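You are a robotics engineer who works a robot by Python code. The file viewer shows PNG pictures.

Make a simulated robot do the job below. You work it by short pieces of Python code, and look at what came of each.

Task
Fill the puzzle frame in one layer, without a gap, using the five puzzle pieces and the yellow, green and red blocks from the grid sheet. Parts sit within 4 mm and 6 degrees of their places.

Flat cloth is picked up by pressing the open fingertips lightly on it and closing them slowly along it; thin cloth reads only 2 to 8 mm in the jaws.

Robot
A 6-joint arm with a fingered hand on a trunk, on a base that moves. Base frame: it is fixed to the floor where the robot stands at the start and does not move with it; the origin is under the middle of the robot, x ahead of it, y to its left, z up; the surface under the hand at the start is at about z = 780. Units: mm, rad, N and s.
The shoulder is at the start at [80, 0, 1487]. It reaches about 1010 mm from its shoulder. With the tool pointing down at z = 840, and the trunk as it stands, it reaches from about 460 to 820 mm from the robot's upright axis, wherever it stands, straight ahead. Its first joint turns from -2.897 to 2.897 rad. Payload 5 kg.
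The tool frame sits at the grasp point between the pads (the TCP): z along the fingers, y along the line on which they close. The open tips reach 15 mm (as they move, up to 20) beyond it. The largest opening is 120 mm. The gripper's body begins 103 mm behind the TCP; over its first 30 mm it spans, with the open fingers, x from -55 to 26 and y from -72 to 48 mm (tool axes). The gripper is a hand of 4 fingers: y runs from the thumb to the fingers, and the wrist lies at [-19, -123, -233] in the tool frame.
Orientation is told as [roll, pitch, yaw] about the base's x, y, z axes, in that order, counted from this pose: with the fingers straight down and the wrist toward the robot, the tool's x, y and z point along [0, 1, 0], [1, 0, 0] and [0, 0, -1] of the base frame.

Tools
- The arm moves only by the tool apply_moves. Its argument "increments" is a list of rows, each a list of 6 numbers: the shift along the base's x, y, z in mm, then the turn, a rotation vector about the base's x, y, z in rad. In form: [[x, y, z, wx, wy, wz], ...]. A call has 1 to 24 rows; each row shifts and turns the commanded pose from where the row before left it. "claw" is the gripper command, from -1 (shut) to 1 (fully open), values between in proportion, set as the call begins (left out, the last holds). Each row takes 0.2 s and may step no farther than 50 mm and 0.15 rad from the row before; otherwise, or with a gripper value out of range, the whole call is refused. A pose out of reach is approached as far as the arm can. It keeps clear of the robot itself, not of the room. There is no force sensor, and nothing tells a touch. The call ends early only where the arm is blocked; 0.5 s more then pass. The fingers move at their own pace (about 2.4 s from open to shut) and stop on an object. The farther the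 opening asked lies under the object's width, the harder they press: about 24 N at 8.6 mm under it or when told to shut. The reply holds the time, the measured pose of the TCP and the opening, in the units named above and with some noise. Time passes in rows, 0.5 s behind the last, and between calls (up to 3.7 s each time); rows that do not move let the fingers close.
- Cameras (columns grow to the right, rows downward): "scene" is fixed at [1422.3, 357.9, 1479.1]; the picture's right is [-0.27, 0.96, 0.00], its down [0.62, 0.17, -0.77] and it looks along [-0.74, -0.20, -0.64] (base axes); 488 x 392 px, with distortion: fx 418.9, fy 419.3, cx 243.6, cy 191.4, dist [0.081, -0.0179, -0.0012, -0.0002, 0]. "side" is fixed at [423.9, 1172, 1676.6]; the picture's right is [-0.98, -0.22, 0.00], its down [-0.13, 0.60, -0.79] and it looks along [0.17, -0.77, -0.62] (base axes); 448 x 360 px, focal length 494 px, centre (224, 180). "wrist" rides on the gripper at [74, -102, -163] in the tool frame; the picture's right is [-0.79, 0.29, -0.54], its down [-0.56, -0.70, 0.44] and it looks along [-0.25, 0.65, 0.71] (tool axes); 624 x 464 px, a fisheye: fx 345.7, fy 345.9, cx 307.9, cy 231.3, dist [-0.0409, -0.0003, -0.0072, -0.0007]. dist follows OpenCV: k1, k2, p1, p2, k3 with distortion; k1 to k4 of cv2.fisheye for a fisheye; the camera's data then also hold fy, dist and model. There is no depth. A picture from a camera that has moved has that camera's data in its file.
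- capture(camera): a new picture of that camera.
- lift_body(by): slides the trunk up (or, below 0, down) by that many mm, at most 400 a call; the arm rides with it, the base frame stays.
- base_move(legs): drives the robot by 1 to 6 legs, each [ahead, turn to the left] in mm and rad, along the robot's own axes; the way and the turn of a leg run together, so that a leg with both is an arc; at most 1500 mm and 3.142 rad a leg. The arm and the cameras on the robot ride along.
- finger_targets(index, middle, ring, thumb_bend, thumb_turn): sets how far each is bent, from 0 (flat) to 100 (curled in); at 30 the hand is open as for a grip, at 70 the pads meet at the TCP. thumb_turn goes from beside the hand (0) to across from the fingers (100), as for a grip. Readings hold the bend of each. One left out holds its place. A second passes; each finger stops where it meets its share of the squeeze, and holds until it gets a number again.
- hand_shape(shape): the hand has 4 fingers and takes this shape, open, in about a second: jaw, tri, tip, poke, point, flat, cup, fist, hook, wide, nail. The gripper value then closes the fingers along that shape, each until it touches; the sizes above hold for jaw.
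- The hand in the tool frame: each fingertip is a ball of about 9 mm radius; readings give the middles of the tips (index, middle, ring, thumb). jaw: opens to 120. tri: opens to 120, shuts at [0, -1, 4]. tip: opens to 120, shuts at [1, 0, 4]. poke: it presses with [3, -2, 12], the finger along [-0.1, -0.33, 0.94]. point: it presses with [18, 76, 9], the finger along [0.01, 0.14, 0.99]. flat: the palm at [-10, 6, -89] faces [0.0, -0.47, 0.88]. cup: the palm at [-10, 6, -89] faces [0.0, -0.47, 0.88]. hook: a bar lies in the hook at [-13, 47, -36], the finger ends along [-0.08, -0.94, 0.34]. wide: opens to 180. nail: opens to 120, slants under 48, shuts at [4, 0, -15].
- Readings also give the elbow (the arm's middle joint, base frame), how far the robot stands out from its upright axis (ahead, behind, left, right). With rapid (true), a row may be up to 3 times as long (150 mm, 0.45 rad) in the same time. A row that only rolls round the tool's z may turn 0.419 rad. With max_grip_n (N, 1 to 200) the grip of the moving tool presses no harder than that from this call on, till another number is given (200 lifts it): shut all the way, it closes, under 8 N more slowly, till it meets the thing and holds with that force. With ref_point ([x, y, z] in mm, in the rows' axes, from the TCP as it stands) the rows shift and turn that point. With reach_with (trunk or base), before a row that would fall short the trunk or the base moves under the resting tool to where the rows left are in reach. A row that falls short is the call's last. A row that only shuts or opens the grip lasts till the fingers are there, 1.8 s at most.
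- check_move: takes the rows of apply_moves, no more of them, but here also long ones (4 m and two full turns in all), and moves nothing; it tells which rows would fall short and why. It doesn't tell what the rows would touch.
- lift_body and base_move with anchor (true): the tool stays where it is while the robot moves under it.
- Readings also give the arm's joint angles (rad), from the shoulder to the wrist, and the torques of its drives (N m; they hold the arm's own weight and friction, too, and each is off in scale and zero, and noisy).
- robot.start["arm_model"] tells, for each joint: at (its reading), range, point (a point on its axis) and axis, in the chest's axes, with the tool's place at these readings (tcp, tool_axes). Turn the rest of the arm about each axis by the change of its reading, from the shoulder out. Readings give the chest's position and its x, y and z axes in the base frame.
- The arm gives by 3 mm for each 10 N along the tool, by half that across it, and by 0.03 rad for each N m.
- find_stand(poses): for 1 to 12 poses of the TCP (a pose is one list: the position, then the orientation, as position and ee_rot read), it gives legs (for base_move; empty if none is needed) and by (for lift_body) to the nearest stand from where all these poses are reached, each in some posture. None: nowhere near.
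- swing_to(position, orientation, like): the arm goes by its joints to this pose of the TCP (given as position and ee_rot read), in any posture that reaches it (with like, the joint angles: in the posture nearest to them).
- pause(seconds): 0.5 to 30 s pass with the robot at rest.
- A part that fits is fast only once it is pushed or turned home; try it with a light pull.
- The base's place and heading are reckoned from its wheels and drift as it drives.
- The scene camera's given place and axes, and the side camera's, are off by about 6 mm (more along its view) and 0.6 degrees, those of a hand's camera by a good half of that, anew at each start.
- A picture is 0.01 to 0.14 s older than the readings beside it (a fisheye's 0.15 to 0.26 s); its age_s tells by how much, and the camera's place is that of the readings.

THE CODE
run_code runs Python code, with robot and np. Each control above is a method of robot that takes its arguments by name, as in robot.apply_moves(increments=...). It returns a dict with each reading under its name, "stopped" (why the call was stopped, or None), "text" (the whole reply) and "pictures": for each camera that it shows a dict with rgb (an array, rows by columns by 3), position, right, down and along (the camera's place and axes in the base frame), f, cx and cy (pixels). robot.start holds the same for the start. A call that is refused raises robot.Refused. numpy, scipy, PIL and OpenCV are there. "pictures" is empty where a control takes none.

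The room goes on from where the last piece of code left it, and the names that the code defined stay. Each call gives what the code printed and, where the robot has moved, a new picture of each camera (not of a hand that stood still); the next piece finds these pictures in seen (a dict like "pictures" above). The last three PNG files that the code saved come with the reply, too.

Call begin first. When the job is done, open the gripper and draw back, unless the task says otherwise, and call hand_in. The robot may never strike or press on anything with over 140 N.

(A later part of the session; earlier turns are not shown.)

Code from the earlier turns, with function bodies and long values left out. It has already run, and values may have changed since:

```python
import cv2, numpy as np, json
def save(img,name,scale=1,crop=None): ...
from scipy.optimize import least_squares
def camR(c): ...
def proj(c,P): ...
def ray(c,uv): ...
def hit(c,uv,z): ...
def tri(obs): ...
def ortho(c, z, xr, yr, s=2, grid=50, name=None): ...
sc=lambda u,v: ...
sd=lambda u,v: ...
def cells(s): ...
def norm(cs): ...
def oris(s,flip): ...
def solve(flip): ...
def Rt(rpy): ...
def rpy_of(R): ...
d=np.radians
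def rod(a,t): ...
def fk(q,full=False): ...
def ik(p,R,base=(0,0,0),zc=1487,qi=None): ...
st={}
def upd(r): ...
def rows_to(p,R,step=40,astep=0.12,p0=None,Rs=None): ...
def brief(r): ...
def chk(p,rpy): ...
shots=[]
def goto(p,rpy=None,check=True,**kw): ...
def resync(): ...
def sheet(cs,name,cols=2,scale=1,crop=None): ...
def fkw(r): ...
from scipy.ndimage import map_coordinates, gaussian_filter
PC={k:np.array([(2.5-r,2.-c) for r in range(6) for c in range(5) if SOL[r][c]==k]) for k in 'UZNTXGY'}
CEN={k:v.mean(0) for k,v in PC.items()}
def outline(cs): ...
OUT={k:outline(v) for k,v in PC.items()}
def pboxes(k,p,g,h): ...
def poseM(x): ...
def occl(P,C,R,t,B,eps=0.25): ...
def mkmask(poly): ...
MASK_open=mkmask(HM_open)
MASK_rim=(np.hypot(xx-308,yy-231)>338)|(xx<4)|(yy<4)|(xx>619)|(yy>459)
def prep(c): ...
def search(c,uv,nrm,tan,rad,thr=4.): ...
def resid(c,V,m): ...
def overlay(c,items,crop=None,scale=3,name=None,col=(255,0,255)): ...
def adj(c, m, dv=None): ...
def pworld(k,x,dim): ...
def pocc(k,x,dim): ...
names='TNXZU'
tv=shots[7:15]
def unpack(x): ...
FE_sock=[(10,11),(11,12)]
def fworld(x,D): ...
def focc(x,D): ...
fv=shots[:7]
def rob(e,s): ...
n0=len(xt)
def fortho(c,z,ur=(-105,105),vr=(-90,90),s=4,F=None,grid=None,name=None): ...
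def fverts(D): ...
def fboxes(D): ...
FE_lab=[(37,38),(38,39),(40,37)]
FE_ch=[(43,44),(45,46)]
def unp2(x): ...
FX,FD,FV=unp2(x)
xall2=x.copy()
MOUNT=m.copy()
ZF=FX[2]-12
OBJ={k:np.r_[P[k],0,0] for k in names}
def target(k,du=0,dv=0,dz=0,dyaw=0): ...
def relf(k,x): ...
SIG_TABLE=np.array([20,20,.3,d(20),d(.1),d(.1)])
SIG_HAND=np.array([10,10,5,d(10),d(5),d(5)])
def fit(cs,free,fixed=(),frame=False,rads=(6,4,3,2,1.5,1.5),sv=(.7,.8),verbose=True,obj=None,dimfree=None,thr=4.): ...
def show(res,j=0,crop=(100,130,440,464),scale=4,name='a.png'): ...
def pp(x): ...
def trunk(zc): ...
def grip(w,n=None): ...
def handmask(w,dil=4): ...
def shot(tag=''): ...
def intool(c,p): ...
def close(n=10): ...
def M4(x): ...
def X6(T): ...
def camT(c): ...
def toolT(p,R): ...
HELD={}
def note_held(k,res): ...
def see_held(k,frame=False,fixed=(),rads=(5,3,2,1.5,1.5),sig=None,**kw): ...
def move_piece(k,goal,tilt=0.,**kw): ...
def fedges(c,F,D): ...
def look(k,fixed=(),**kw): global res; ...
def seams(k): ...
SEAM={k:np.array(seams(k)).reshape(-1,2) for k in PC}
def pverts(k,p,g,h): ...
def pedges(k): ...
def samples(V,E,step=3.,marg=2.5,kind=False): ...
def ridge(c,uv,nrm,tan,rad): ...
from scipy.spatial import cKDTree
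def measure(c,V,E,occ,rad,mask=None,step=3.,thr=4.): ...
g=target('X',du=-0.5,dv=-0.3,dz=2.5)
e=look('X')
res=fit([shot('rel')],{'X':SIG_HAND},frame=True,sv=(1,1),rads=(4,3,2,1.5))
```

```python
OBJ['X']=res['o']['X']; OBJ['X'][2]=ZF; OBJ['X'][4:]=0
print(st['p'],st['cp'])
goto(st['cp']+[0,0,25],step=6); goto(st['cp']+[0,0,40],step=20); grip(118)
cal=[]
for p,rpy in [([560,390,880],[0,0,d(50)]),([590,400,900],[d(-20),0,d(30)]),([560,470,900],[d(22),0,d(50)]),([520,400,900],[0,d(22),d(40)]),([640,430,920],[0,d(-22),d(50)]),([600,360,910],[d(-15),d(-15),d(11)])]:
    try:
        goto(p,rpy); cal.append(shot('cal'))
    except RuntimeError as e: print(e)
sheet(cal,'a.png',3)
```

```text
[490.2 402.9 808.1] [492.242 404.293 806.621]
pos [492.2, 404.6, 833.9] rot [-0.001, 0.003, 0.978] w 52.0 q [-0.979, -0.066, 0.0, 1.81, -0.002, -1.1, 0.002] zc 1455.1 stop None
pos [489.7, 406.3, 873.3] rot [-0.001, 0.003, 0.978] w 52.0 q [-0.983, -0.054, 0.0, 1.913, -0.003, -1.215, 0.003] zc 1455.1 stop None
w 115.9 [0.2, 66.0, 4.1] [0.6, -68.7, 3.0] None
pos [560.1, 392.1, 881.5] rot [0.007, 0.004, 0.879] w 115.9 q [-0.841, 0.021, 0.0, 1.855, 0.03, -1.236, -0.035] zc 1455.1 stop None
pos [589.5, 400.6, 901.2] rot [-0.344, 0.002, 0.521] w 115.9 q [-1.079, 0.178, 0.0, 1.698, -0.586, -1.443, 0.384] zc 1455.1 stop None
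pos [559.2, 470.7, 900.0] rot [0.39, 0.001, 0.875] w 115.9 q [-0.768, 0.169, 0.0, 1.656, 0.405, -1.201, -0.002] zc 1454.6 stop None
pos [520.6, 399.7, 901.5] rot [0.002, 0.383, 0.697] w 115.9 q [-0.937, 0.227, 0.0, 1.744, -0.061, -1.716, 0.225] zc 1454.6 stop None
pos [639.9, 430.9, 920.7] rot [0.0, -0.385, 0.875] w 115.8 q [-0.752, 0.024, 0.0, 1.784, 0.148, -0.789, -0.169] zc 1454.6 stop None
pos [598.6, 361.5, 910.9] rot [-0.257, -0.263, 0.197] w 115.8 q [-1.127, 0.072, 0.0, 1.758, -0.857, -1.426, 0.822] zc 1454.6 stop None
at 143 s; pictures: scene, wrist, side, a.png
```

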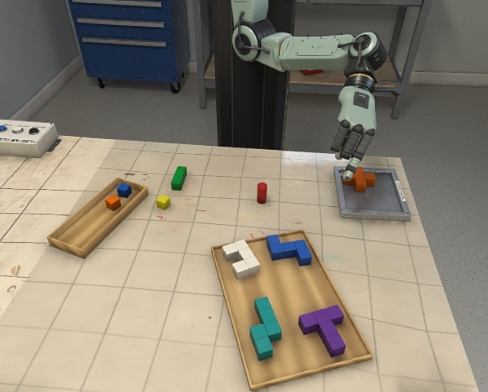

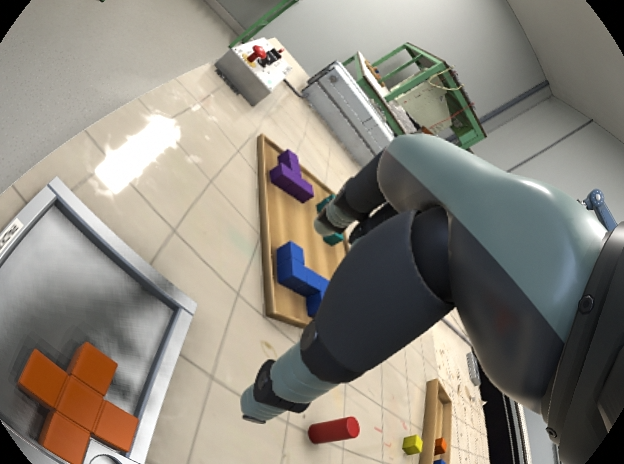

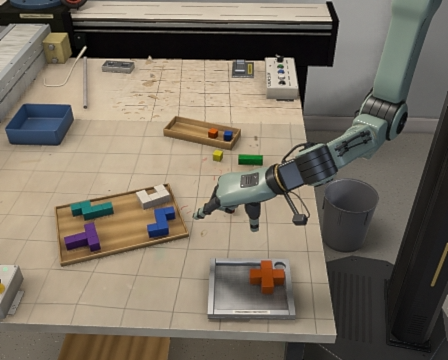

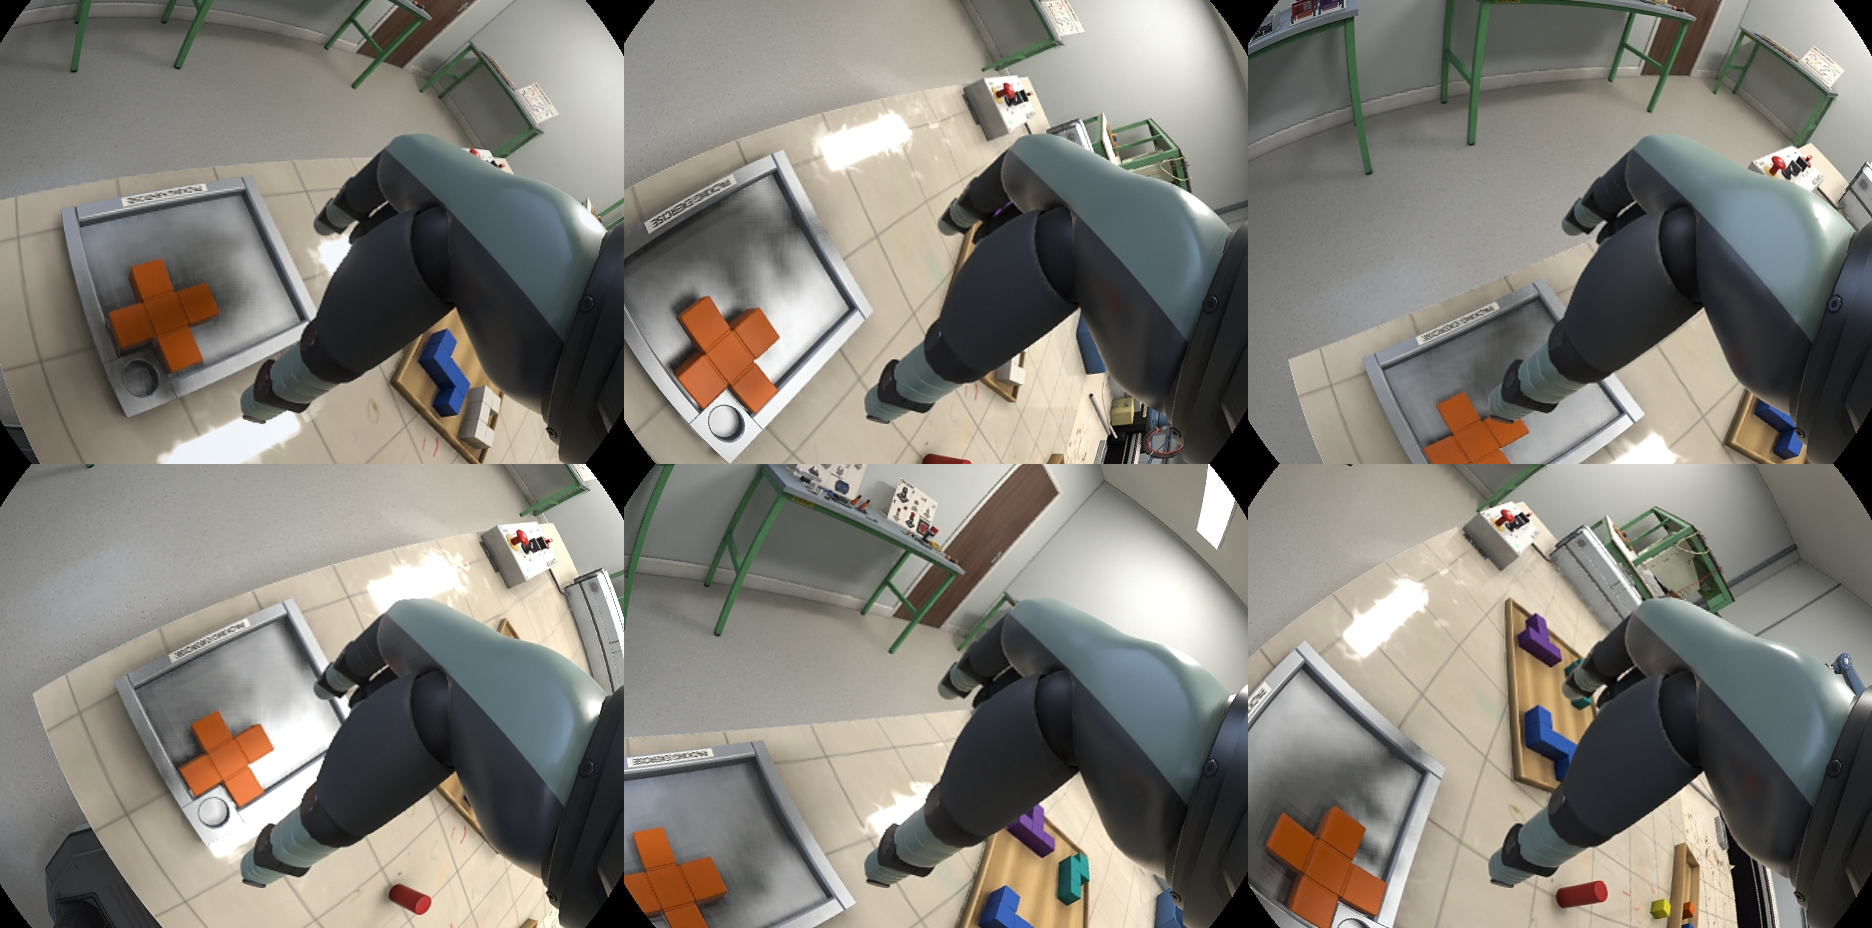

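```python
res=fit(cal,{'X':SIG_TABLE*[1,1,10,1,1,1]},frame=True,sv=(1,1),rads=(4,3,2,1.5)); print(relf('X',res['o']['X'])); OBJ['X']=res['o']['X']
CV=res['dv'].copy()
x=np.r_[xall2,OBJ['X'][:4],CV.ravel()]; n1=len(xall2); x[n0+4:n0+19]=FD
for it in range(2):
    m,dim,P,DV=unpack(x[:n0]); FXn,FDn,FV=unp2(x[:n1]); XP=x[n1:n1+4]; CV=x[n1+4:].reshape(-1,6)
    occ=[pocc(k,P[k],dim) for k in names]; M=[]
    for j,c in enumerate(tv):
        for k in names:
            me=measure(adj(c,m,DV[j]),pworld(k,P[k],dim),pedges(k),occ,1.5)
            if me: M.append((j,k,me))
    MF=[measure(adj(c,m,FV[j]),fworld(FXn,FDn),fedges(c,FXn,FDn),[focc(FXn,FDn)],1.5,step=2,thr=7) for j,c in enumerate(fv)]
    occ=[focc(FXn,FDn),pocc('X',XP,dim)]
    MC=[measure(adj(c,m,CV[j]),fworld(FXn,FDn),fedges(c,FXn,FDn),occ,1.5,step=2,thr=7) for j,c in enumerate(cal)]
    MX=[measure(adj(c,m,CV[j]),pworld('X',XP,dim),pedges('X'),occ,1.5,step=2) for j,c in enumerate(cal)]
    FD0=FDn.copy()
    def f(x):
        m,dim,P,DV=unpack(x[:n0]); cs=[adj(c,m,DV[j]) for j,c in enumerate(tv)]; V={k:pworld(k,P[k],dim) for k in names}
        e=[resid(cs[j],V[k],me) for j,k,me in M]
        FXn,FDn,FV=unp2(x[:n1]); VF=fworld(FXn,FDn); e+=[resid(adj(c,m,FV[j]),VF,MF[j]) for j,c in enumerate(fv)]
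        XP=x[n1:n1+4]; CV=x[n1+4:].reshape(-1,6); VX=pworld('X',XP,dim)
        for j,c in enumerate(cal):
            cc=adj(c,m,CV[j]); e+=[resid(cc,VF,MC[j]),resid(cc,VX,MX[j])]
        return np.r_[rob(np.concatenate(e),.3)*1.2,m[:3]/4,m[3:]/8,(np.r_[DV,FV,CV]/[.6,.6,.6,.8,.8,.8]).ravel(),(FDn-FD0)*.5]
    s=least_squares(f,x,max_nfev=6); x=s.x; print(x[:10],x[n0:n0+19],x[n1:n1+4])
sd_=np.sqrt(np.diag(np.linalg.inv(s.jac.T@s.jac))); print(sd_[:10],sd_[n0:n0+4]); print(x[n1+4:].reshape(-1,6)); xall3=x.copy()
```

```text
0X:n193/0.40 0F:n471/0.28 1X:n191/0.57 1F:n532/0.27 2X:n92/0.47 2F:n353/0.25 3X:n114/0.43 3F:n425/0.29 4X:n104/0.49 4F:n333/0.28 5X:n177/0.64 5F:n466/0.32 dv [[0.2, -0.0, -0.7, -0.8, 0.2, 0.4], [-0.5, 0.2, -0.5, -1.6, 0.0, -1.6], [0.6, -0.6, -1.0, -0.3, -0.4, 0.5], [0.3, -0.8, 0.5, -0.5, 0.4, -0.3], [-0.1, 0.1, 0.0, -0.4, -0.3, 1.2], [-1.0, -1.8, 1.1, -2.4, 1.0, 4.7]]
[ 1.863  3.773  0.449 -0.242 -0.052  0.157]
[  3.12    2.392  -0.725  -6.131   1.593  -0.799  26.691   0.811  24.915 784.195] [525.517 438.008 798.885  11.638  93.945  80.459  80.074  66.94   11.256 -53.783 -40.184 -71.3   -57.8    13.5   -40.09   40.241  71.228  79.555
   2.178] [492.55  407.688 787.801   1.77 ]
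[  3.118   2.392  -0.753  -6.125   1.71   -0.657  26.689   0.809  24.915 784.228] [525.526 438.038 798.858  11.627  93.972  80.484  80.03   66.887  11.13  -53.757 -40.21  -71.3   -57.8    13.5   -40.1    40.26   71.193  79.555
   2.251] [492.542 407.701 787.804   1.77 ]
[0.529 0.525 0.612 1.078 0.969 1.236 0.064 0.027 0.112 0.965] [0.345 0.345 0.942 0.097]
[[ 0.126  0.035 -0.628 -0.361  0.386 -0.035]
 [-0.436  0.252 -0.613 -0.22  -0.249 -1.304]
 [ 0.338 -0.379 -0.672 -0.262 -0.215 -0.009]
 [-0.007 -0.723  0.562 -0.315 -0.005 -0.47 ]
 [-0.203  0.474  0.162  0.04  -0.123  0.526]
 [-0.703 -1.207  0.858 -1.388  0.503  2.625]]
at 143 s; pictures: none, as the robot has not moved
```

```python
m,dim,P,DV=unpack(x[:n0]); FX,FD,FV=unp2(x[:n1]); FD=FD.copy(); MOUNT=m.copy(); DEP=11.2; FD[4]=DEP; ZF=FX[2]-DEP
PITCH=26.7; DIM=np.array([PITCH,0.81,24.92]); DIMS={k:DIM.copy() for k in 'UZNTXGY'}
for k in 'TNZU': OBJ[k]=np.r_[P[k],0,0]
OBJ['X']=np.r_[x[n1:n1+2],ZF,x[n1+3],0,0]
def target(k,du=0,dv=0,dz=0,dyaw=0):
    R,t=poseM(FX); p=R@np.r_[CEN[k]*PITCH+[du,dv],-DEP+dz]+t; return np.r_[p,FX[3]+d(dyaw),0,0]
def relf(k,x):
    R,t=poseM(FX); q=(np.array(x[:3])-t)@R; w=R.T@np.r_[x[4:6],0]
    sym={'X':90,'Y':90,'Z':180,'G':180}.get(k,360)
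    return np.r_[q[:2]-CEN[k]*PITCH,q[2]+DEP,(np.degrees(x[3]-FX[3])+sym/2)%sym-sym/2,np.degrees(w[:2])]
def F2W(u,v,z):
    R,t=poseM(FX); return np.r_[(R@[u,v,0]+t)[:2],z]
def W2F(p):
    R,t=poseM(FX); return ((np.array(p)-t)@R)[:2]
def lying(keys,fixed=(),cs=None,frame=True,rads=(4,3,2,1.5,1.5)):
    global res
    res=fit(cs or [shot('look')],{k:SIG_TABLE for k in keys},fixed=fixed,frame=frame,sv=(1,1) if frame or fixed else (.01,.01),rads=rads)
    for k in keys:
        z=OBJ[k][2]; OBJ[k]=res['o'][k].copy(); OBJ[k][2]=z; OBJ[k][4:]=0
        print('   LIES',k,relf(k,res['o'][k]).round(2) if frame else pp(res['o'][k]))
print(relf('X',OBJ['X']))
Ry=Rt([0,0,FX[3]+d(45)]); tipI=np.array(st['r']['fingertips'][0]); print(tipI)
def tip_at(u,v,ztcp,R,tip):
    p=F2W(u,v,0)-R@np.r_[tip[:2],0]; p[2]=ztcp; return p
cu,cv=CEN['X']*PITCH; o=12.55+9
goto(tip_at(cu+o+9,cv+o+10,860,Ry,tipI),Ry); goto(tip_at(cu+o+9,cv+o+10,809,Ry,tipI),step=10); lying('X')
goto(tip_at(cu+o+2,cv+o+2.5,809,Ry,tipI),step=2); lying('X'); show(res,crop=(60,80,420,440));
```

```text
[ 1.629  3.633 -0.    -0.203  0.     0.   ]
[ 0.2 66.   4.1]
pos [478.8, 386.6, 861.9] rot [-0.001, -0.001, 0.989] w 115.8 q [-0.979, -0.113, 0.0, 1.939, 0.005, -1.18, -0.01] zc 1454.6 stop None
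pos [477.4, 385.7, 811.3] rot [0.001, 0.0, 0.985] w 115.8 q [-0.979, -0.122, 0.0, 1.799, 0.005, -1.031, -0.009] zc 1454.6 stop None
0X:n136/0.57 0F:n233/0.43 dv [[0.2, -0.5, -0.2, 0.1, 0.6, -0.6]]
   LIES X [ 1.86  3.7  -0.14 -0.07 -0.04 -0.04]
pos [473.3, 376.7, 810.0] rot [0.001, 0.0, 0.985] w 115.9 q [-0.977, -0.148, 0.0, 1.824, 0.007, -1.03, -0.012] zc 1454.6 stop None
0X:n127/0.62 0F:n238/0.39 dv [[0.4, -0.1, -0.6, -0.1, 0.4, 0.0]]
   LIES X [-0.62  1.79 -0.06  0.32 -0.03 -0.04]
at 149 s; pictures: scene, wrist, side, a.png
```

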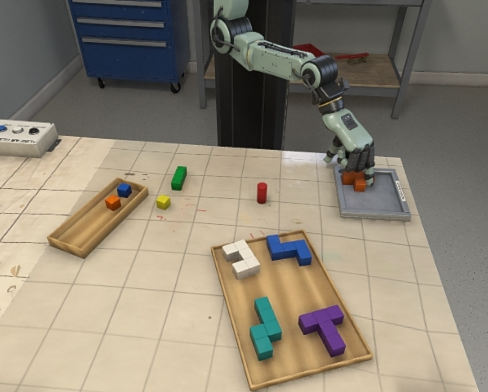

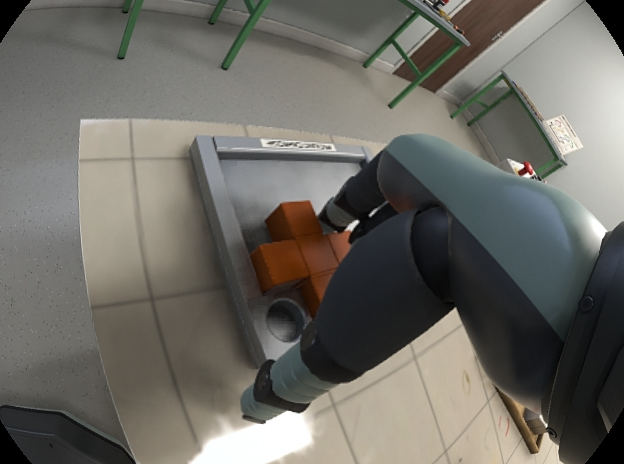

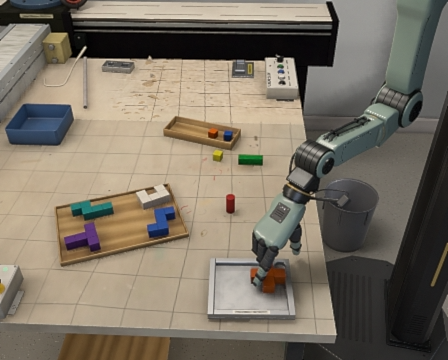

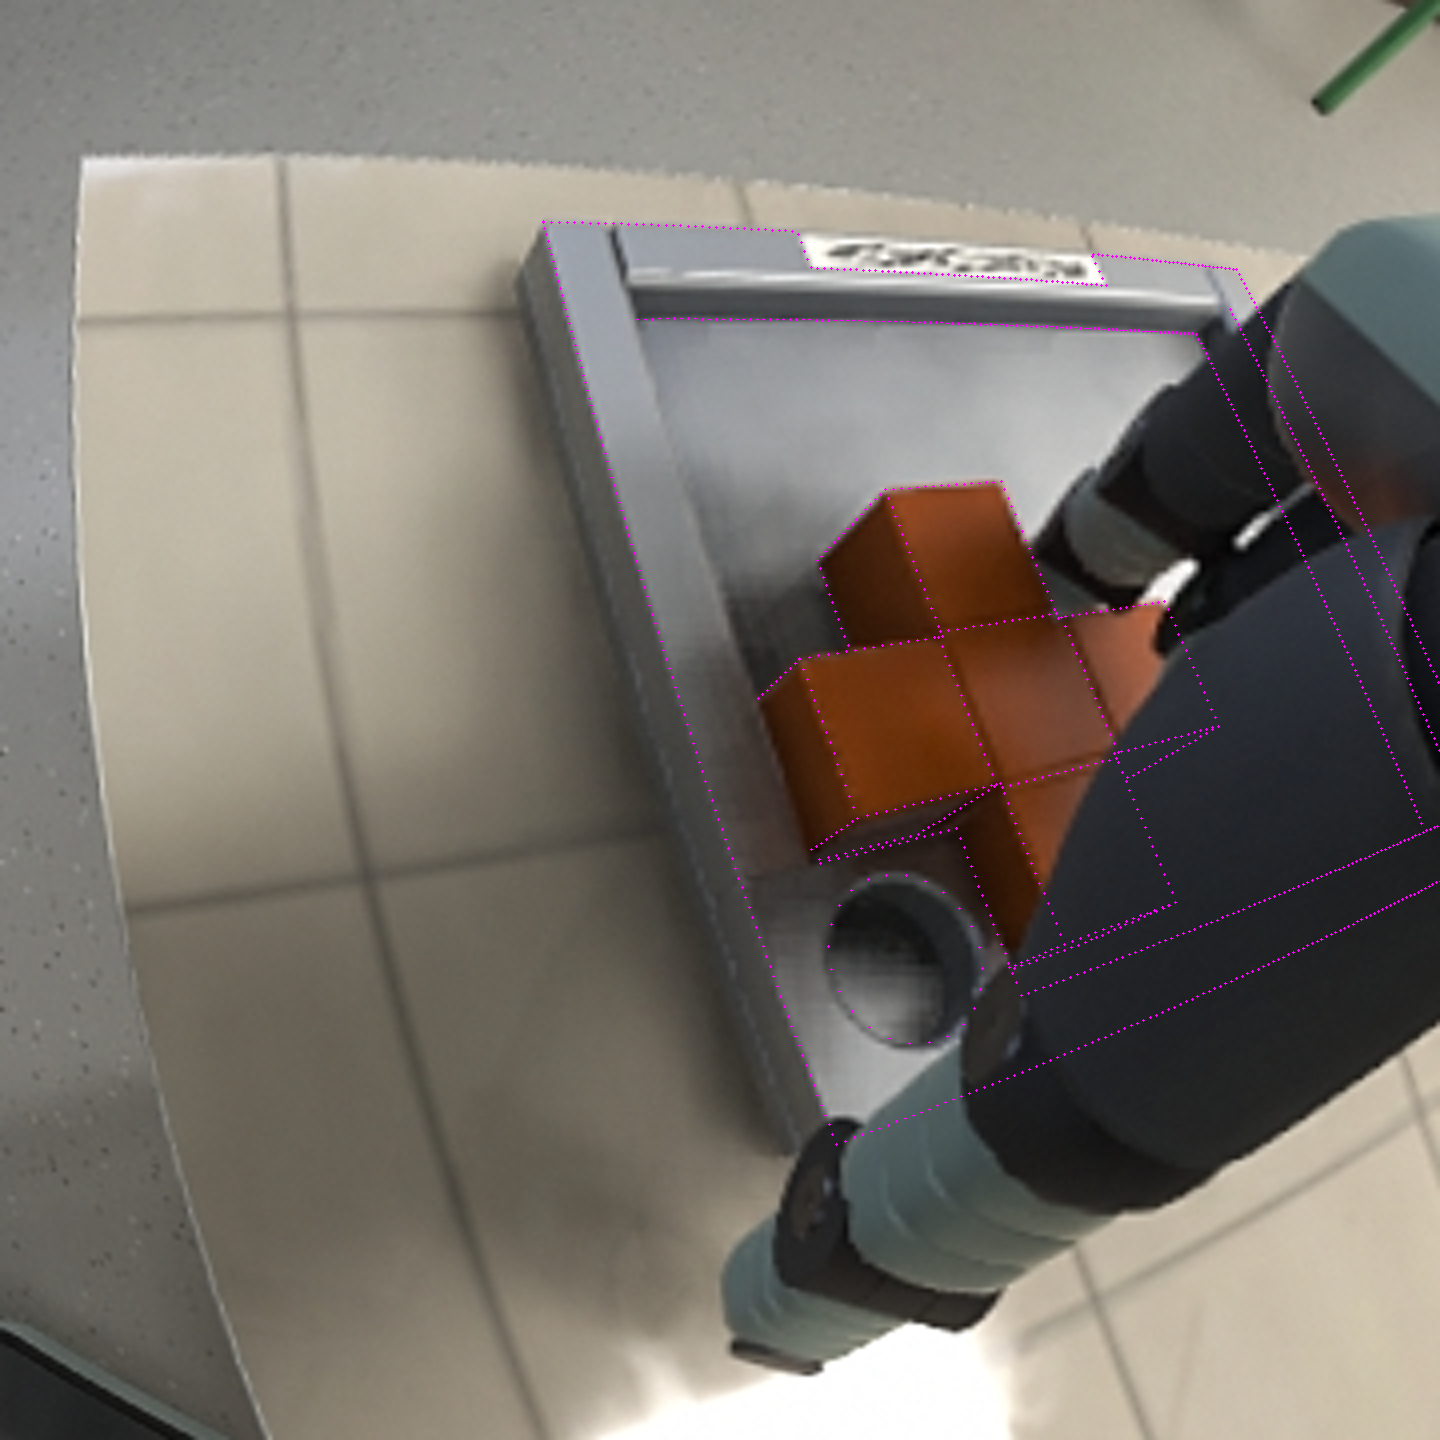

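```python
def dF(du,dv,dz=0): return poseM(FX)[0]@np.array([du,dv,dz],float)
goto(st['cp']+dF(0.7,-2.3),step=1); lying('X')
goto(st['cp']+dF(5,5),step=3); goto(st['cp']+[0,0,50],step=15)
goto([560,390,880],[0,0,d(50)]); c1=shot('look'); goto([590,460,880],[0,0,d(95)]); c2=shot('look'); lying('X',cs=[c1,c2])
sheet([fortho(c,13.7,s=4) for c in res['cc']],'a.png')
```

```text
pos [473.8, 374.8, 810.4] rot [0.001, 0.0, 0.985] w 108.7 q [-0.97, -0.152, 0.0, 1.827, 0.012, -1.028, -0.019] zc 1454.6 stop None
0X:n124/0.57 0F:n245/0.45 dv [[0.3, -0.2, 0.6, 0.3, 0.3, -0.6]]
   LIES X [-0.56  1.08 -0.19 -0.51 -0.05 -0.03]
pos [477.2, 380.8, 812.0] rot [0.001, 0.0, 0.985] w 108.7 q [-0.97, -0.134, 0.0, 1.812, 0.01, -1.031, -0.017] zc 1454.6 stop None
pos [477.1, 380.5, 862.2] rot [0.001, -0.001, 0.985] w 108.7 q [-0.97, -0.126, 0.0, 1.951, 0.01, -1.178, -0.017] zc 1454.6 stop None
pos [557.3, 390.0, 881.4] rot [0.006, 0.004, 0.874] w 108.7 q [-0.838, 0.017, 0.0, 1.861, 0.031, -1.236, -0.037] zc 1454.6 stop None
pos [588.2, 461.2, 882.6] rot [0.004, -0.001, 1.661] w 108.7 q [-0.735, 0.328, 0.0, 1.45, 0.515, -1.381, -0.922] zc 1454.8 stop None
0X:n175/0.43 0F:n488/0.24 1X:n164/0.43 1F:n493/0.47 dv [[-0.1, -0.9, 0.1, 0.6, 0.1, -1.2], [0.3, -2.0, -0.5, -0.6, 0.1, -1.0]]
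   LIES X [-0.39  0.99  0.02 -0.05 -0.06  0.03]
at 159 s; pictures: scene, wrist, side, a.png
```

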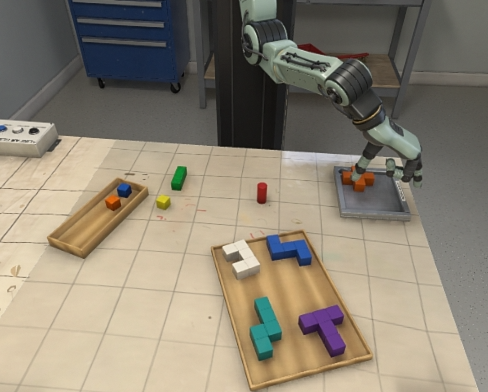

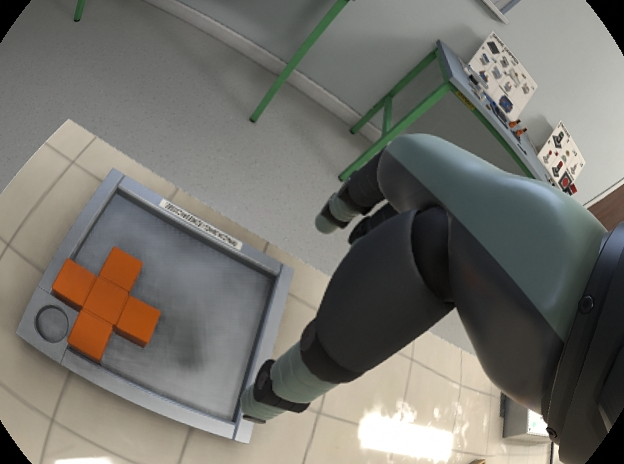

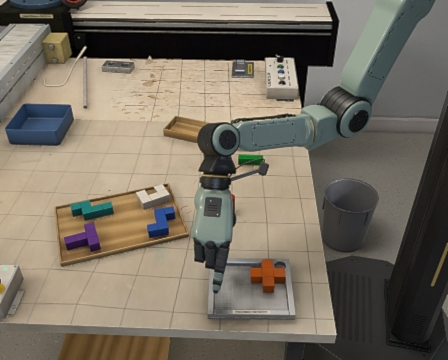

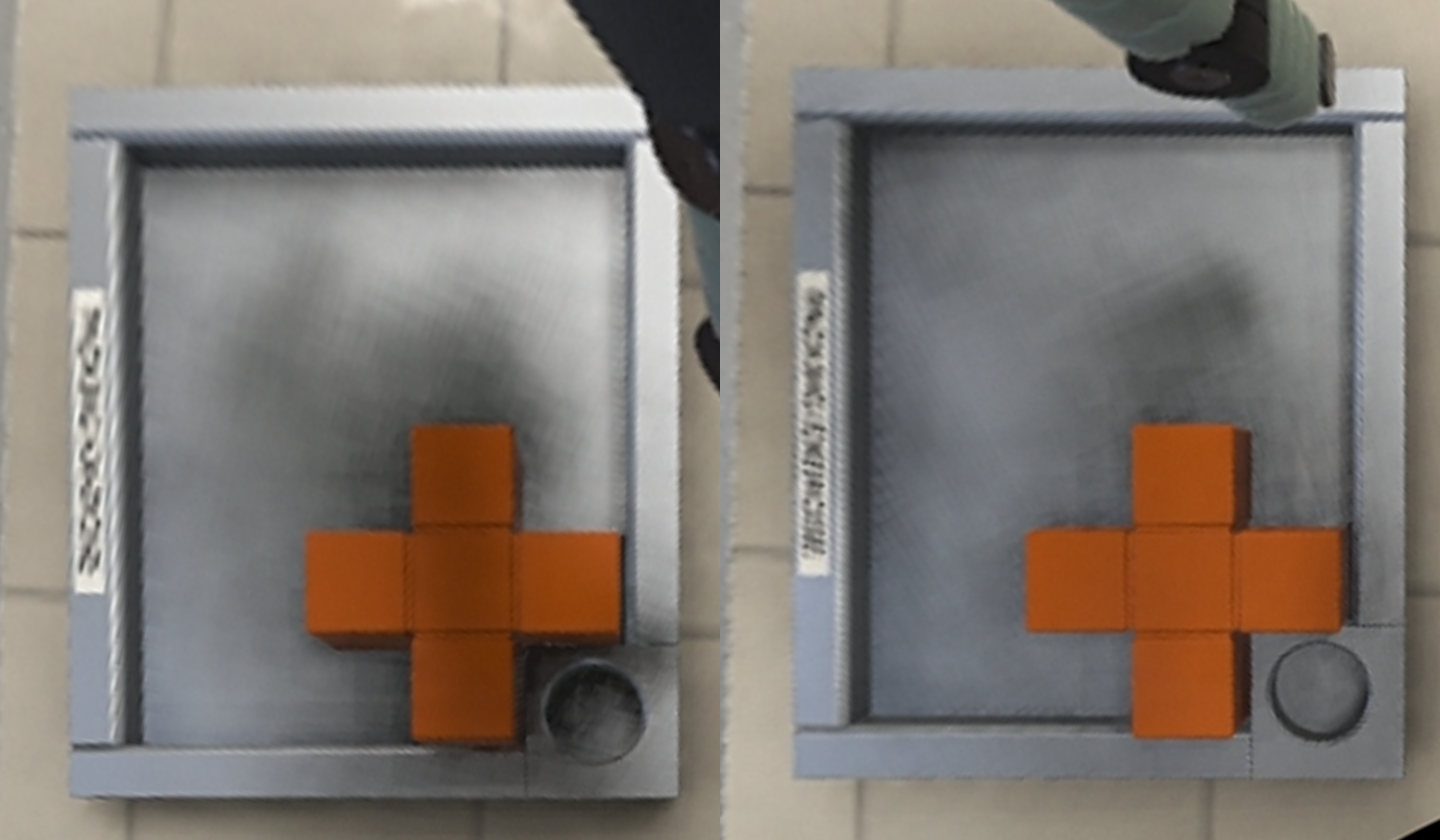

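```python
r=grip(112); tipI=np.array(r['fingertips'][0])
Ry=Rt([0,0,FX[3]+d(90)])
goto(tip_at(cu,cv+39.2+9+8,850,Ry,tipI),Ry); goto(tip_at(cu,cv+39.2+9+8,809,Ry,tipI),step=10); lying('X')
for o in (3,1.5,0):
    goto(tip_at(cu,cv+39.2+9+o,809,Ry,tipI),step=1.5); lying('X'); print(st['r']['fingertips'][0],W2F(st['p']+st['R']@st['r']['fingertips'][0]))
    if relf('X',OBJ['X'])[1]<-0.2: break
```

```text
w 111.1 [0.5, 64.8, 4.1] [0.6, -65.9, 3.3] None
pos [493.2, 397.2, 852.8] rot [0.004, 0.002, 1.772] w 111.1 q [-0.761, 0.072, 0.0, 1.712, 0.541, -1.429, -0.99] zc 1454.6 stop None
pos [492.8, 397.0, 811.7] rot [0.006, 0.002, 1.774] w 111.1 q [-0.763, 0.068, 0.0, 1.595, 0.552, -1.33, -1.051] zc 1455.8 stop None
0X:n120/0.49 0F:n244/0.27 dv [[-1.2, -0.8, -1.2, -0.3, 0.4, -0.1]]
   LIES X [-0.24  1.24 -0.17  0.14 -0.02 -0.01]
pos [493.6, 391.0, 811.5] rot [0.006, 0.002, 1.772] w 111.1 q [-0.75, 0.063, 0.0, 1.602, 0.555, -1.335, -1.061] zc 1455.8 stop None
0X:n123/0.48 0F:n247/0.29 dv [[-0.3, -0.2, 0.7, 0.3, 0.6, -1.2]]
   LIES X [-0.35  1.29 -0.14  0.19 -0.01 -0.01]
[0.5, 64.8, 4.1] [-41.262  25.174]
pos [494.8, 391.1, 810.8] rot [0.006, 0.002, 1.772] w 111.1 q [-0.749, 0.061, 0.0, 1.602, 0.557, -1.335, -1.063] zc 1455.8 stop None
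0X:n122/0.48 0F:n241/0.31 dv [[0.2, -0.5, -0.2, -0.4, -0.3, -0.5]]
   LIES X [-0.07  1.31 -0.1   0.27 -0.   -0.01]
[0.5, 64.8, 4.1] [-40.066  25.03 ]
pos [495.7, 388.9, 811.8] rot [0.006, 0.002, 1.772] w 111.1 q [-0.745, 0.059, 0.0, 1.607, 0.557, -1.34, -1.065] zc 1455.8 stop None
0X:n118/0.48 0F:n229/0.29 dv [[0.3, -0.5, -0.1, -0.1, -0.0, -0.6]]
   LIES X [-0.27  0.38 -0.09  0.11 -0.   -0.01]
[0.5, 64.8, 4.1] [-39.53   22.674]
at 169 s; pictures: scene, wrist, side
```

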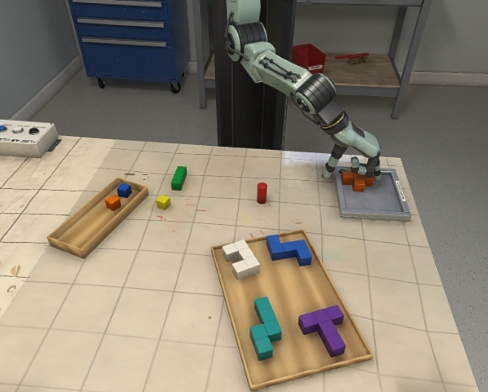

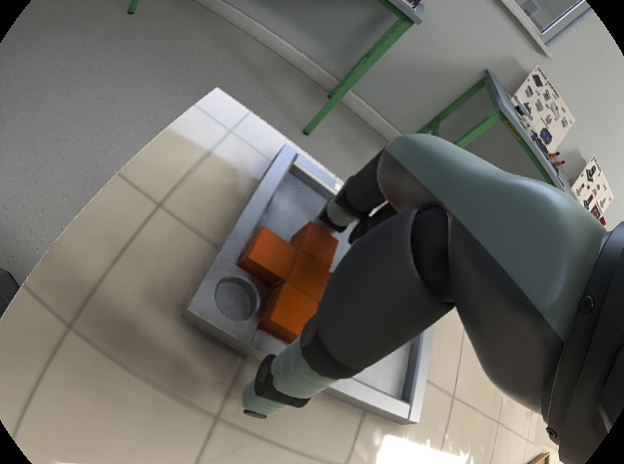

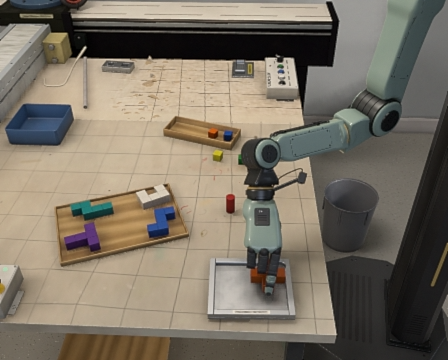

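```python
goto(st['cp']+dF(0,-1.1),step=1); lying('X')
goto(st['cp']+dF(0,6),step=3); goto(st['cp']+[0,0,60],step=15)
goto([570,395,885],[0,0,d(50)]); lying('X')
goto([780,300,920],[0,0,d(30)]); trunk(1290)
def grasp_pose(k,off,ang,depth=1.5):
    # off: pinch centre in piece axes; ang: hand yaw relative to the piece
    R,t=poseM(OBJ[k]); p=R@np.r_[off,0]+t; p[2]=t[2]+DIMS[k][2]-depth; return p,[0,0,OBJ[k][3]+d(ang)]
p,rpy=grasp_pose('T',[0.4*PITCH,0],0); grip(96); goto(p+[0,0,50],rpy); lying('T',frame=False); show(res);
```

```text
pos [495.6, 387.1, 811.8] rot [0.006, 0.002, 1.772] w 109.0 q [-0.744, 0.058, 0.0, 1.606, 0.559, -1.339, -1.068] zc 1455.8 stop None
0X:n114/0.47 0F:n229/0.31 dv [[-0.9, 0.3, 0.1, 0.2, 0.5, -0.5]]
   LIES X [-0.24 -0.4  -0.11  0.2  -0.   -0.  ]
pos [494.0, 394.4, 810.3] rot [0.006, 0.002, 1.772] w 108.9 q [-0.757, 0.066, 0.0, 1.597, 0.553, -1.332, -1.056] zc 1455.8 stop None
pos [492.9, 393.2, 871.7] rot [0.004, 0.002, 1.772] w 108.9 q [-0.754, 0.073, 0.0, 1.766, 0.539, -1.482, -0.967] zc 1455.8 stop None
pos [568.8, 396.7, 888.1] rot [0.003, -0.001, 0.876] w 108.9 q [-0.831, 0.045, 0.0, 1.845, 0.033, -1.246, -0.044] zc 1455.8 stop None
0X:n152/0.41 0F:n562/0.21 dv [[-0.0, -0.9, 0.3, -0.1, -0.4, -1.6]]
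   LIES X [-0.43 -0.53 -0.02 -0.09 -0.01  0.01]
pos [777.5, 298.4, 920.5] rot [0.003, 0.005, 0.529] w 108.9 q [-0.464, 0.305, 0.0, 1.6, 0.045, -1.265, -0.065] zc 1456.4 stop None
trunk [162.2, -1.1, 1294.9] None [-2.2 -1.3  0.3]
w 93.9 [-0.8, 57.2, 5.0] [0.0, -57.9, 3.3] None
pos [961.5, 387.5, 858.4] rot [-0.001, 0.003, 0.602] w 93.9 q [-0.449, 0.969, 0.0, 0.703, 0.105, -1.038, -0.178] zc 1295.0 stop None
0T:n181/0.30 dv [[0.0, -0.0, 0.0, 0.0, -0.0, -0.0]]
   LIES T [954.09 379.68 784.21  34.62  -0.03   0.03]
at 185 s; pictures: scene, wrist, side, a.png
```

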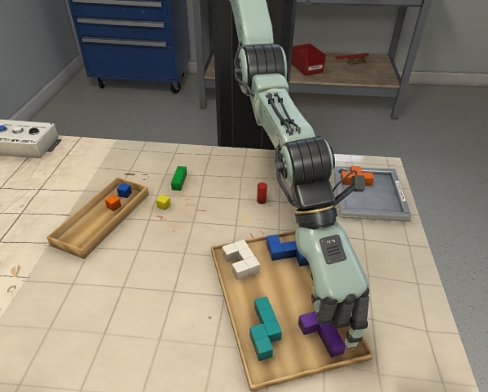

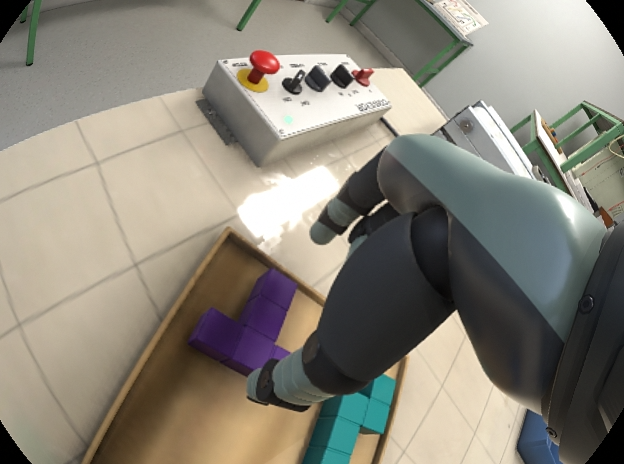

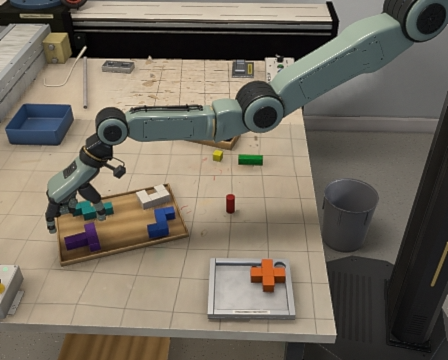

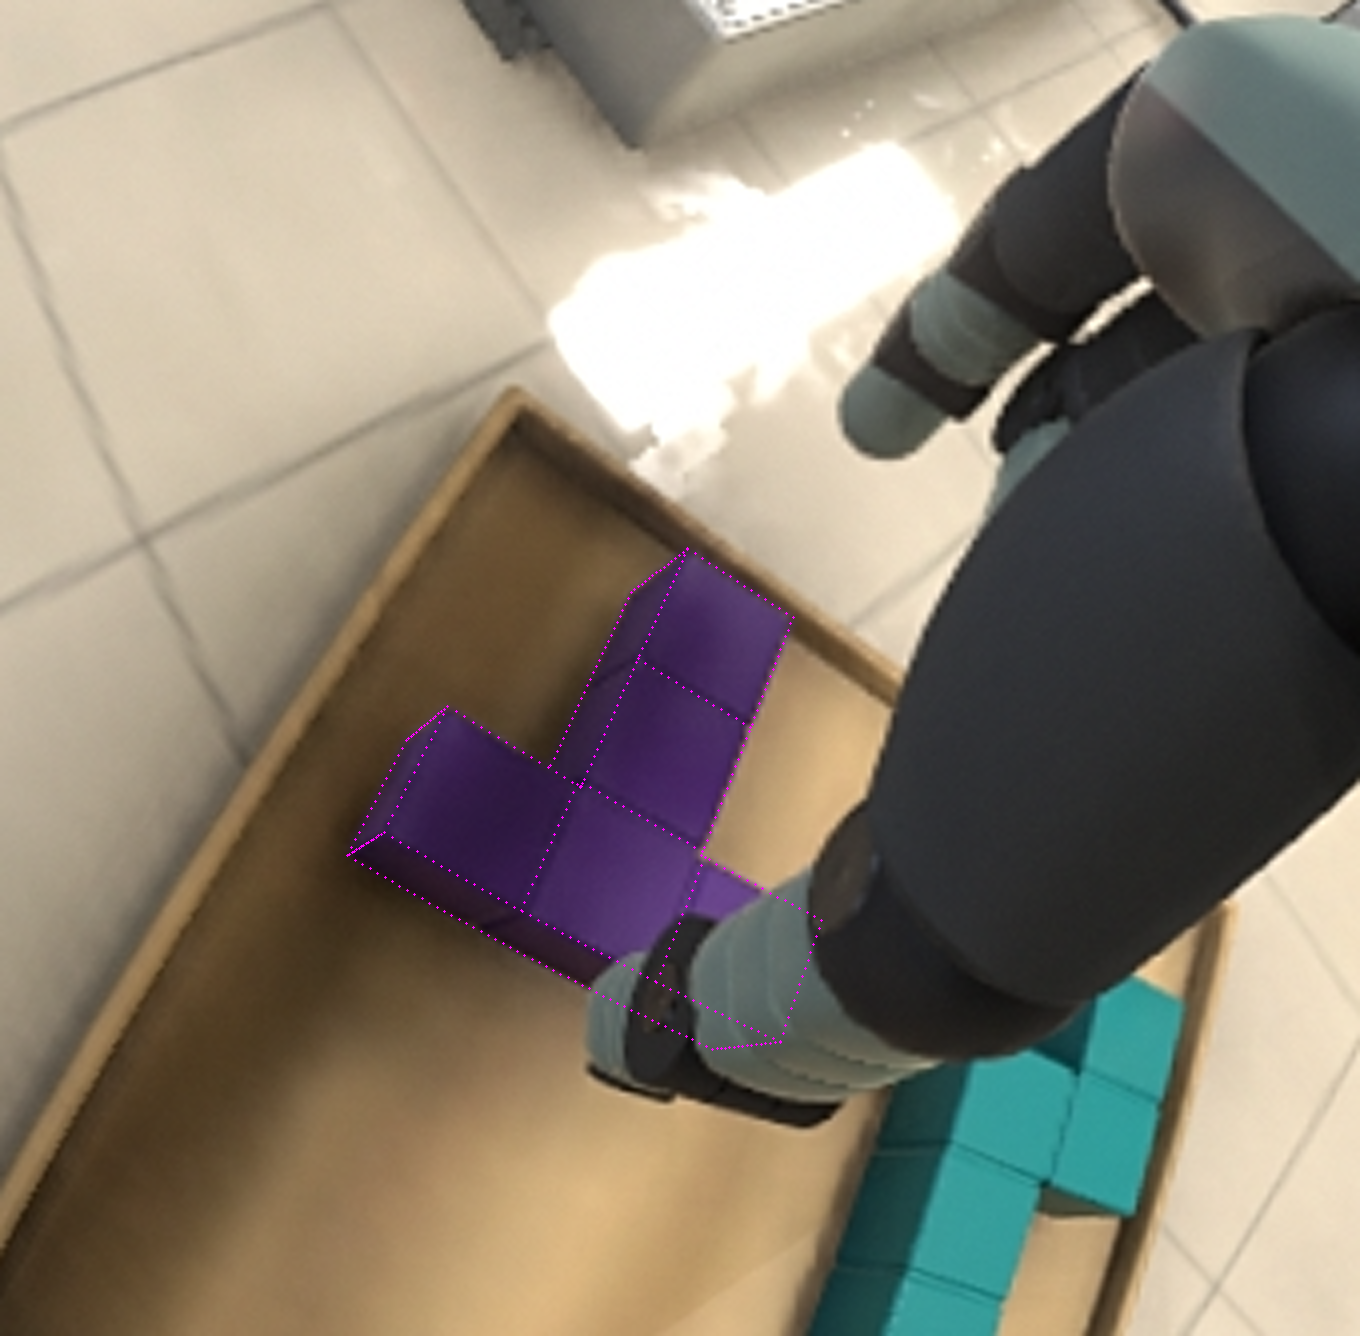

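```python
cc=res['cc'][0]; c4=adj(tv[4],MOUNT,DV[4])
A,_=tri([(cc,np.array([100+515/4,130+394/4])-.375),(c4,np.array([562/4,50+44/4])-.375)]); B,_2=tri([(cc,np.array([100+1228/4,130+908/4])-.375),(c4,np.array([1150/4,50+353/4])-.375)])
print(A,_,B,_2)
R,t=poseM(OBJ['T']); print((A-t)@R,(B-t)@R, 'stem tip',1.9*PITCH-.8)
def descend(k,off,ang,depth=1.5,frame=False):
    global res
    p,rpy=grasp_pose(k,off,ang,depth); bias=st['p']-st['cp']; print('bias',bias)
    goto(p+[0,0,20]-bias*.5,rpy,step=12); lying(k,frame=frame); p,rpy=grasp_pose(k,off,ang,depth)
    bias=(st['p']-st['cp']+bias)/2; goto(p-bias,rpy,step=5); lying(k,frame=frame); p,rpy=grasp_pose(k,off,ang,depth)
    print('pinch centre in tool',intool(shots[-1],p),'yaw err',np.degrees(rpy[2]-st['r']['ee_rot'][2])); note_held(k,res)
grip(92); descend('T',[0.4*PITCH,0],0); show(res);
```

```text
[982.24  464.31  789.617] [array([ 0.6, -0.1]), array([-0.4,  0.1])] [1091.58   279.536  790.698] [array([0.2, 0. ]), array([-0.2, -0. ])]
[71.251 53.647  5.389] [  56.236 -160.529    6.47 ] stem tip 49.93
w 89.9 [0.6, 55.1, 4.9] [-0.2, -57.4, 2.6] None
bias [-2.154  1.874  0.452]
pos [963.1, 386.2, 827.8] rot [-0.001, 0.001, 0.602] w 89.9 q [-0.447, 0.977, 0.0, 0.595, 0.113, -0.937, -0.192] zc 1295.0 stop None
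0T:n169/0.33 dv [[-0.0, 0.0, -0.0, -0.0, 0.0, 0.0]]
   LIES T [954.86 379.47 784.5   34.82   0.01  -0.03]
pos [964.2, 384.8, 807.7] rot [-0.001, 0.001, 0.602] w 89.9 q [-0.445, 0.998, 0.0, 0.504, 0.12, -0.867, -0.206] zc 1290.2 stop None
0T:n141/0.33 dv [[-0.0, 0.0, -0.0, 0.0, 0.0, 0.0]]
   LIES T [955.87 378.72 784.35  34.85  -0.    -0.  ]
pinch centre in tool [-0.508  0.423  0.052] yaw err 0.3593592112459284
at 190 s; pictures: scene, wrist, side, a.png
```

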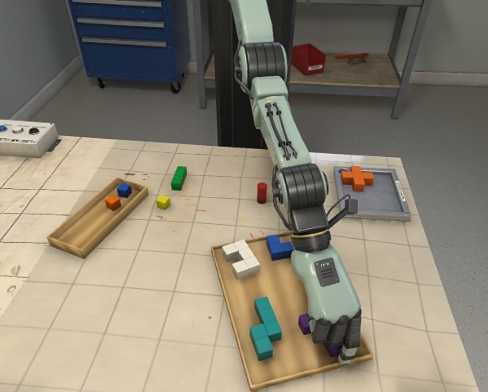

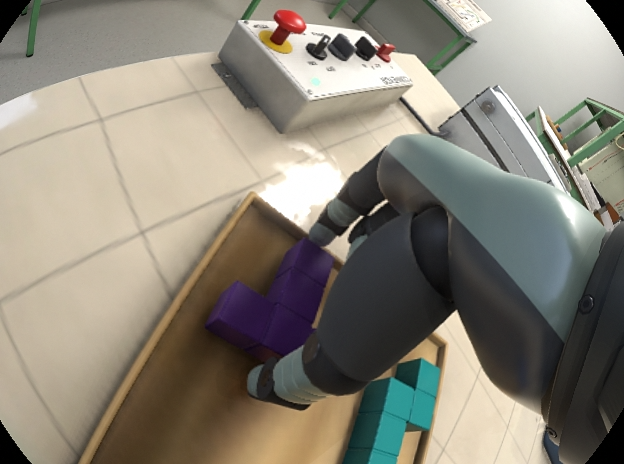

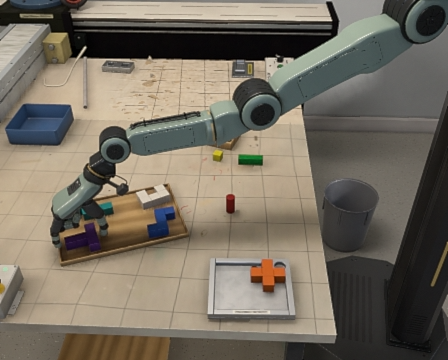

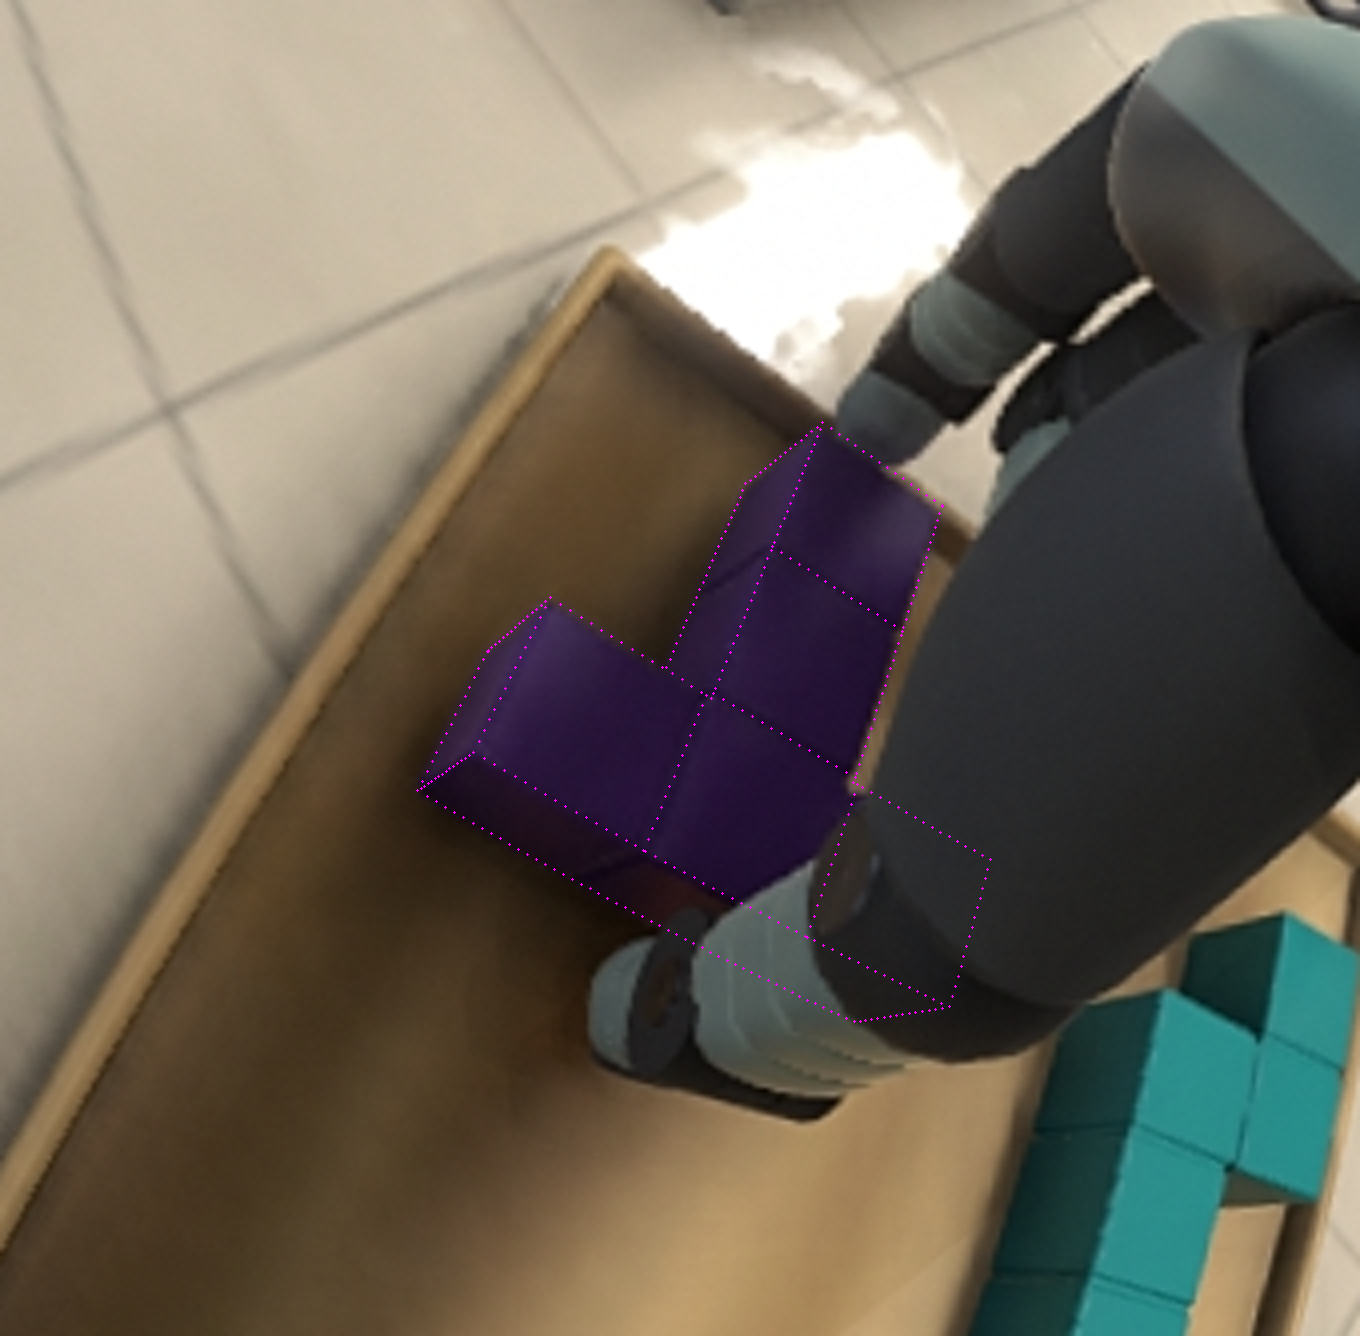

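```python
close(10); res=see_held('T')
goto(st['cp']+[0,0,12],step=4); res=see_held('T')
goto(st['cp']+[0,0,60],step=15); res=see_held('T'); show(res);
```

```text
w 74.3 [0.1, 51.0, 5.5] [0.5, -41.6, 4.0] None
0T:n141/0.29 dv [[-0.0, -0.0, -0.0, -0.0, 0.0, -0.0]]
T [960.01 381.67 785.62  35.32  -1.21  -0.43] sd [0.84 0.34 1.06 0.22 0.73 0.63] slip [ 4.85  0.05  1.08  0.48 -1.23  0.33] w 74.3
pos [963.4, 383.6, 819.9] rot [-0.002, 0.001, 0.602] w 73.9 q [-0.443, 0.981, 0.0, 0.576, 0.117, -0.922, -0.199] zc 1290.2 stop None
0T:n141/0.30 dv [[0.0, 0.0, 0.0, 0.0, -0.0, 0.0]]
T [958.16 381.23 797.91  35.29  -0.83   0.36] sd [0.76 0.3  0.97 0.19 0.64 0.62] slip [-0.75  0.03 -0.09  0.1   0.8   0.43] w 73.9
pos [964.1, 384.1, 879.7] rot [-0.002, 0.001, 0.602] w 73.9 q [-0.445, 0.972, 0.0, 0.771, 0.103, -1.107, -0.175] zc 1290.1 stop None
0T:n149/0.36 dv [[-0.0, -0.0, 0.0, -0.0, -0.0, -0.0]]
T [959.38 381.38 857.55  35.39  -0.54  -0.62] sd [0.32 0.14 0.53 0.16 0.38 0.38] slip [ 0.71 -0.27 -0.99 -0.01 -0.33 -0.94] w 73.9
at 197 s; pictures: scene, wrist, side, a.png
```

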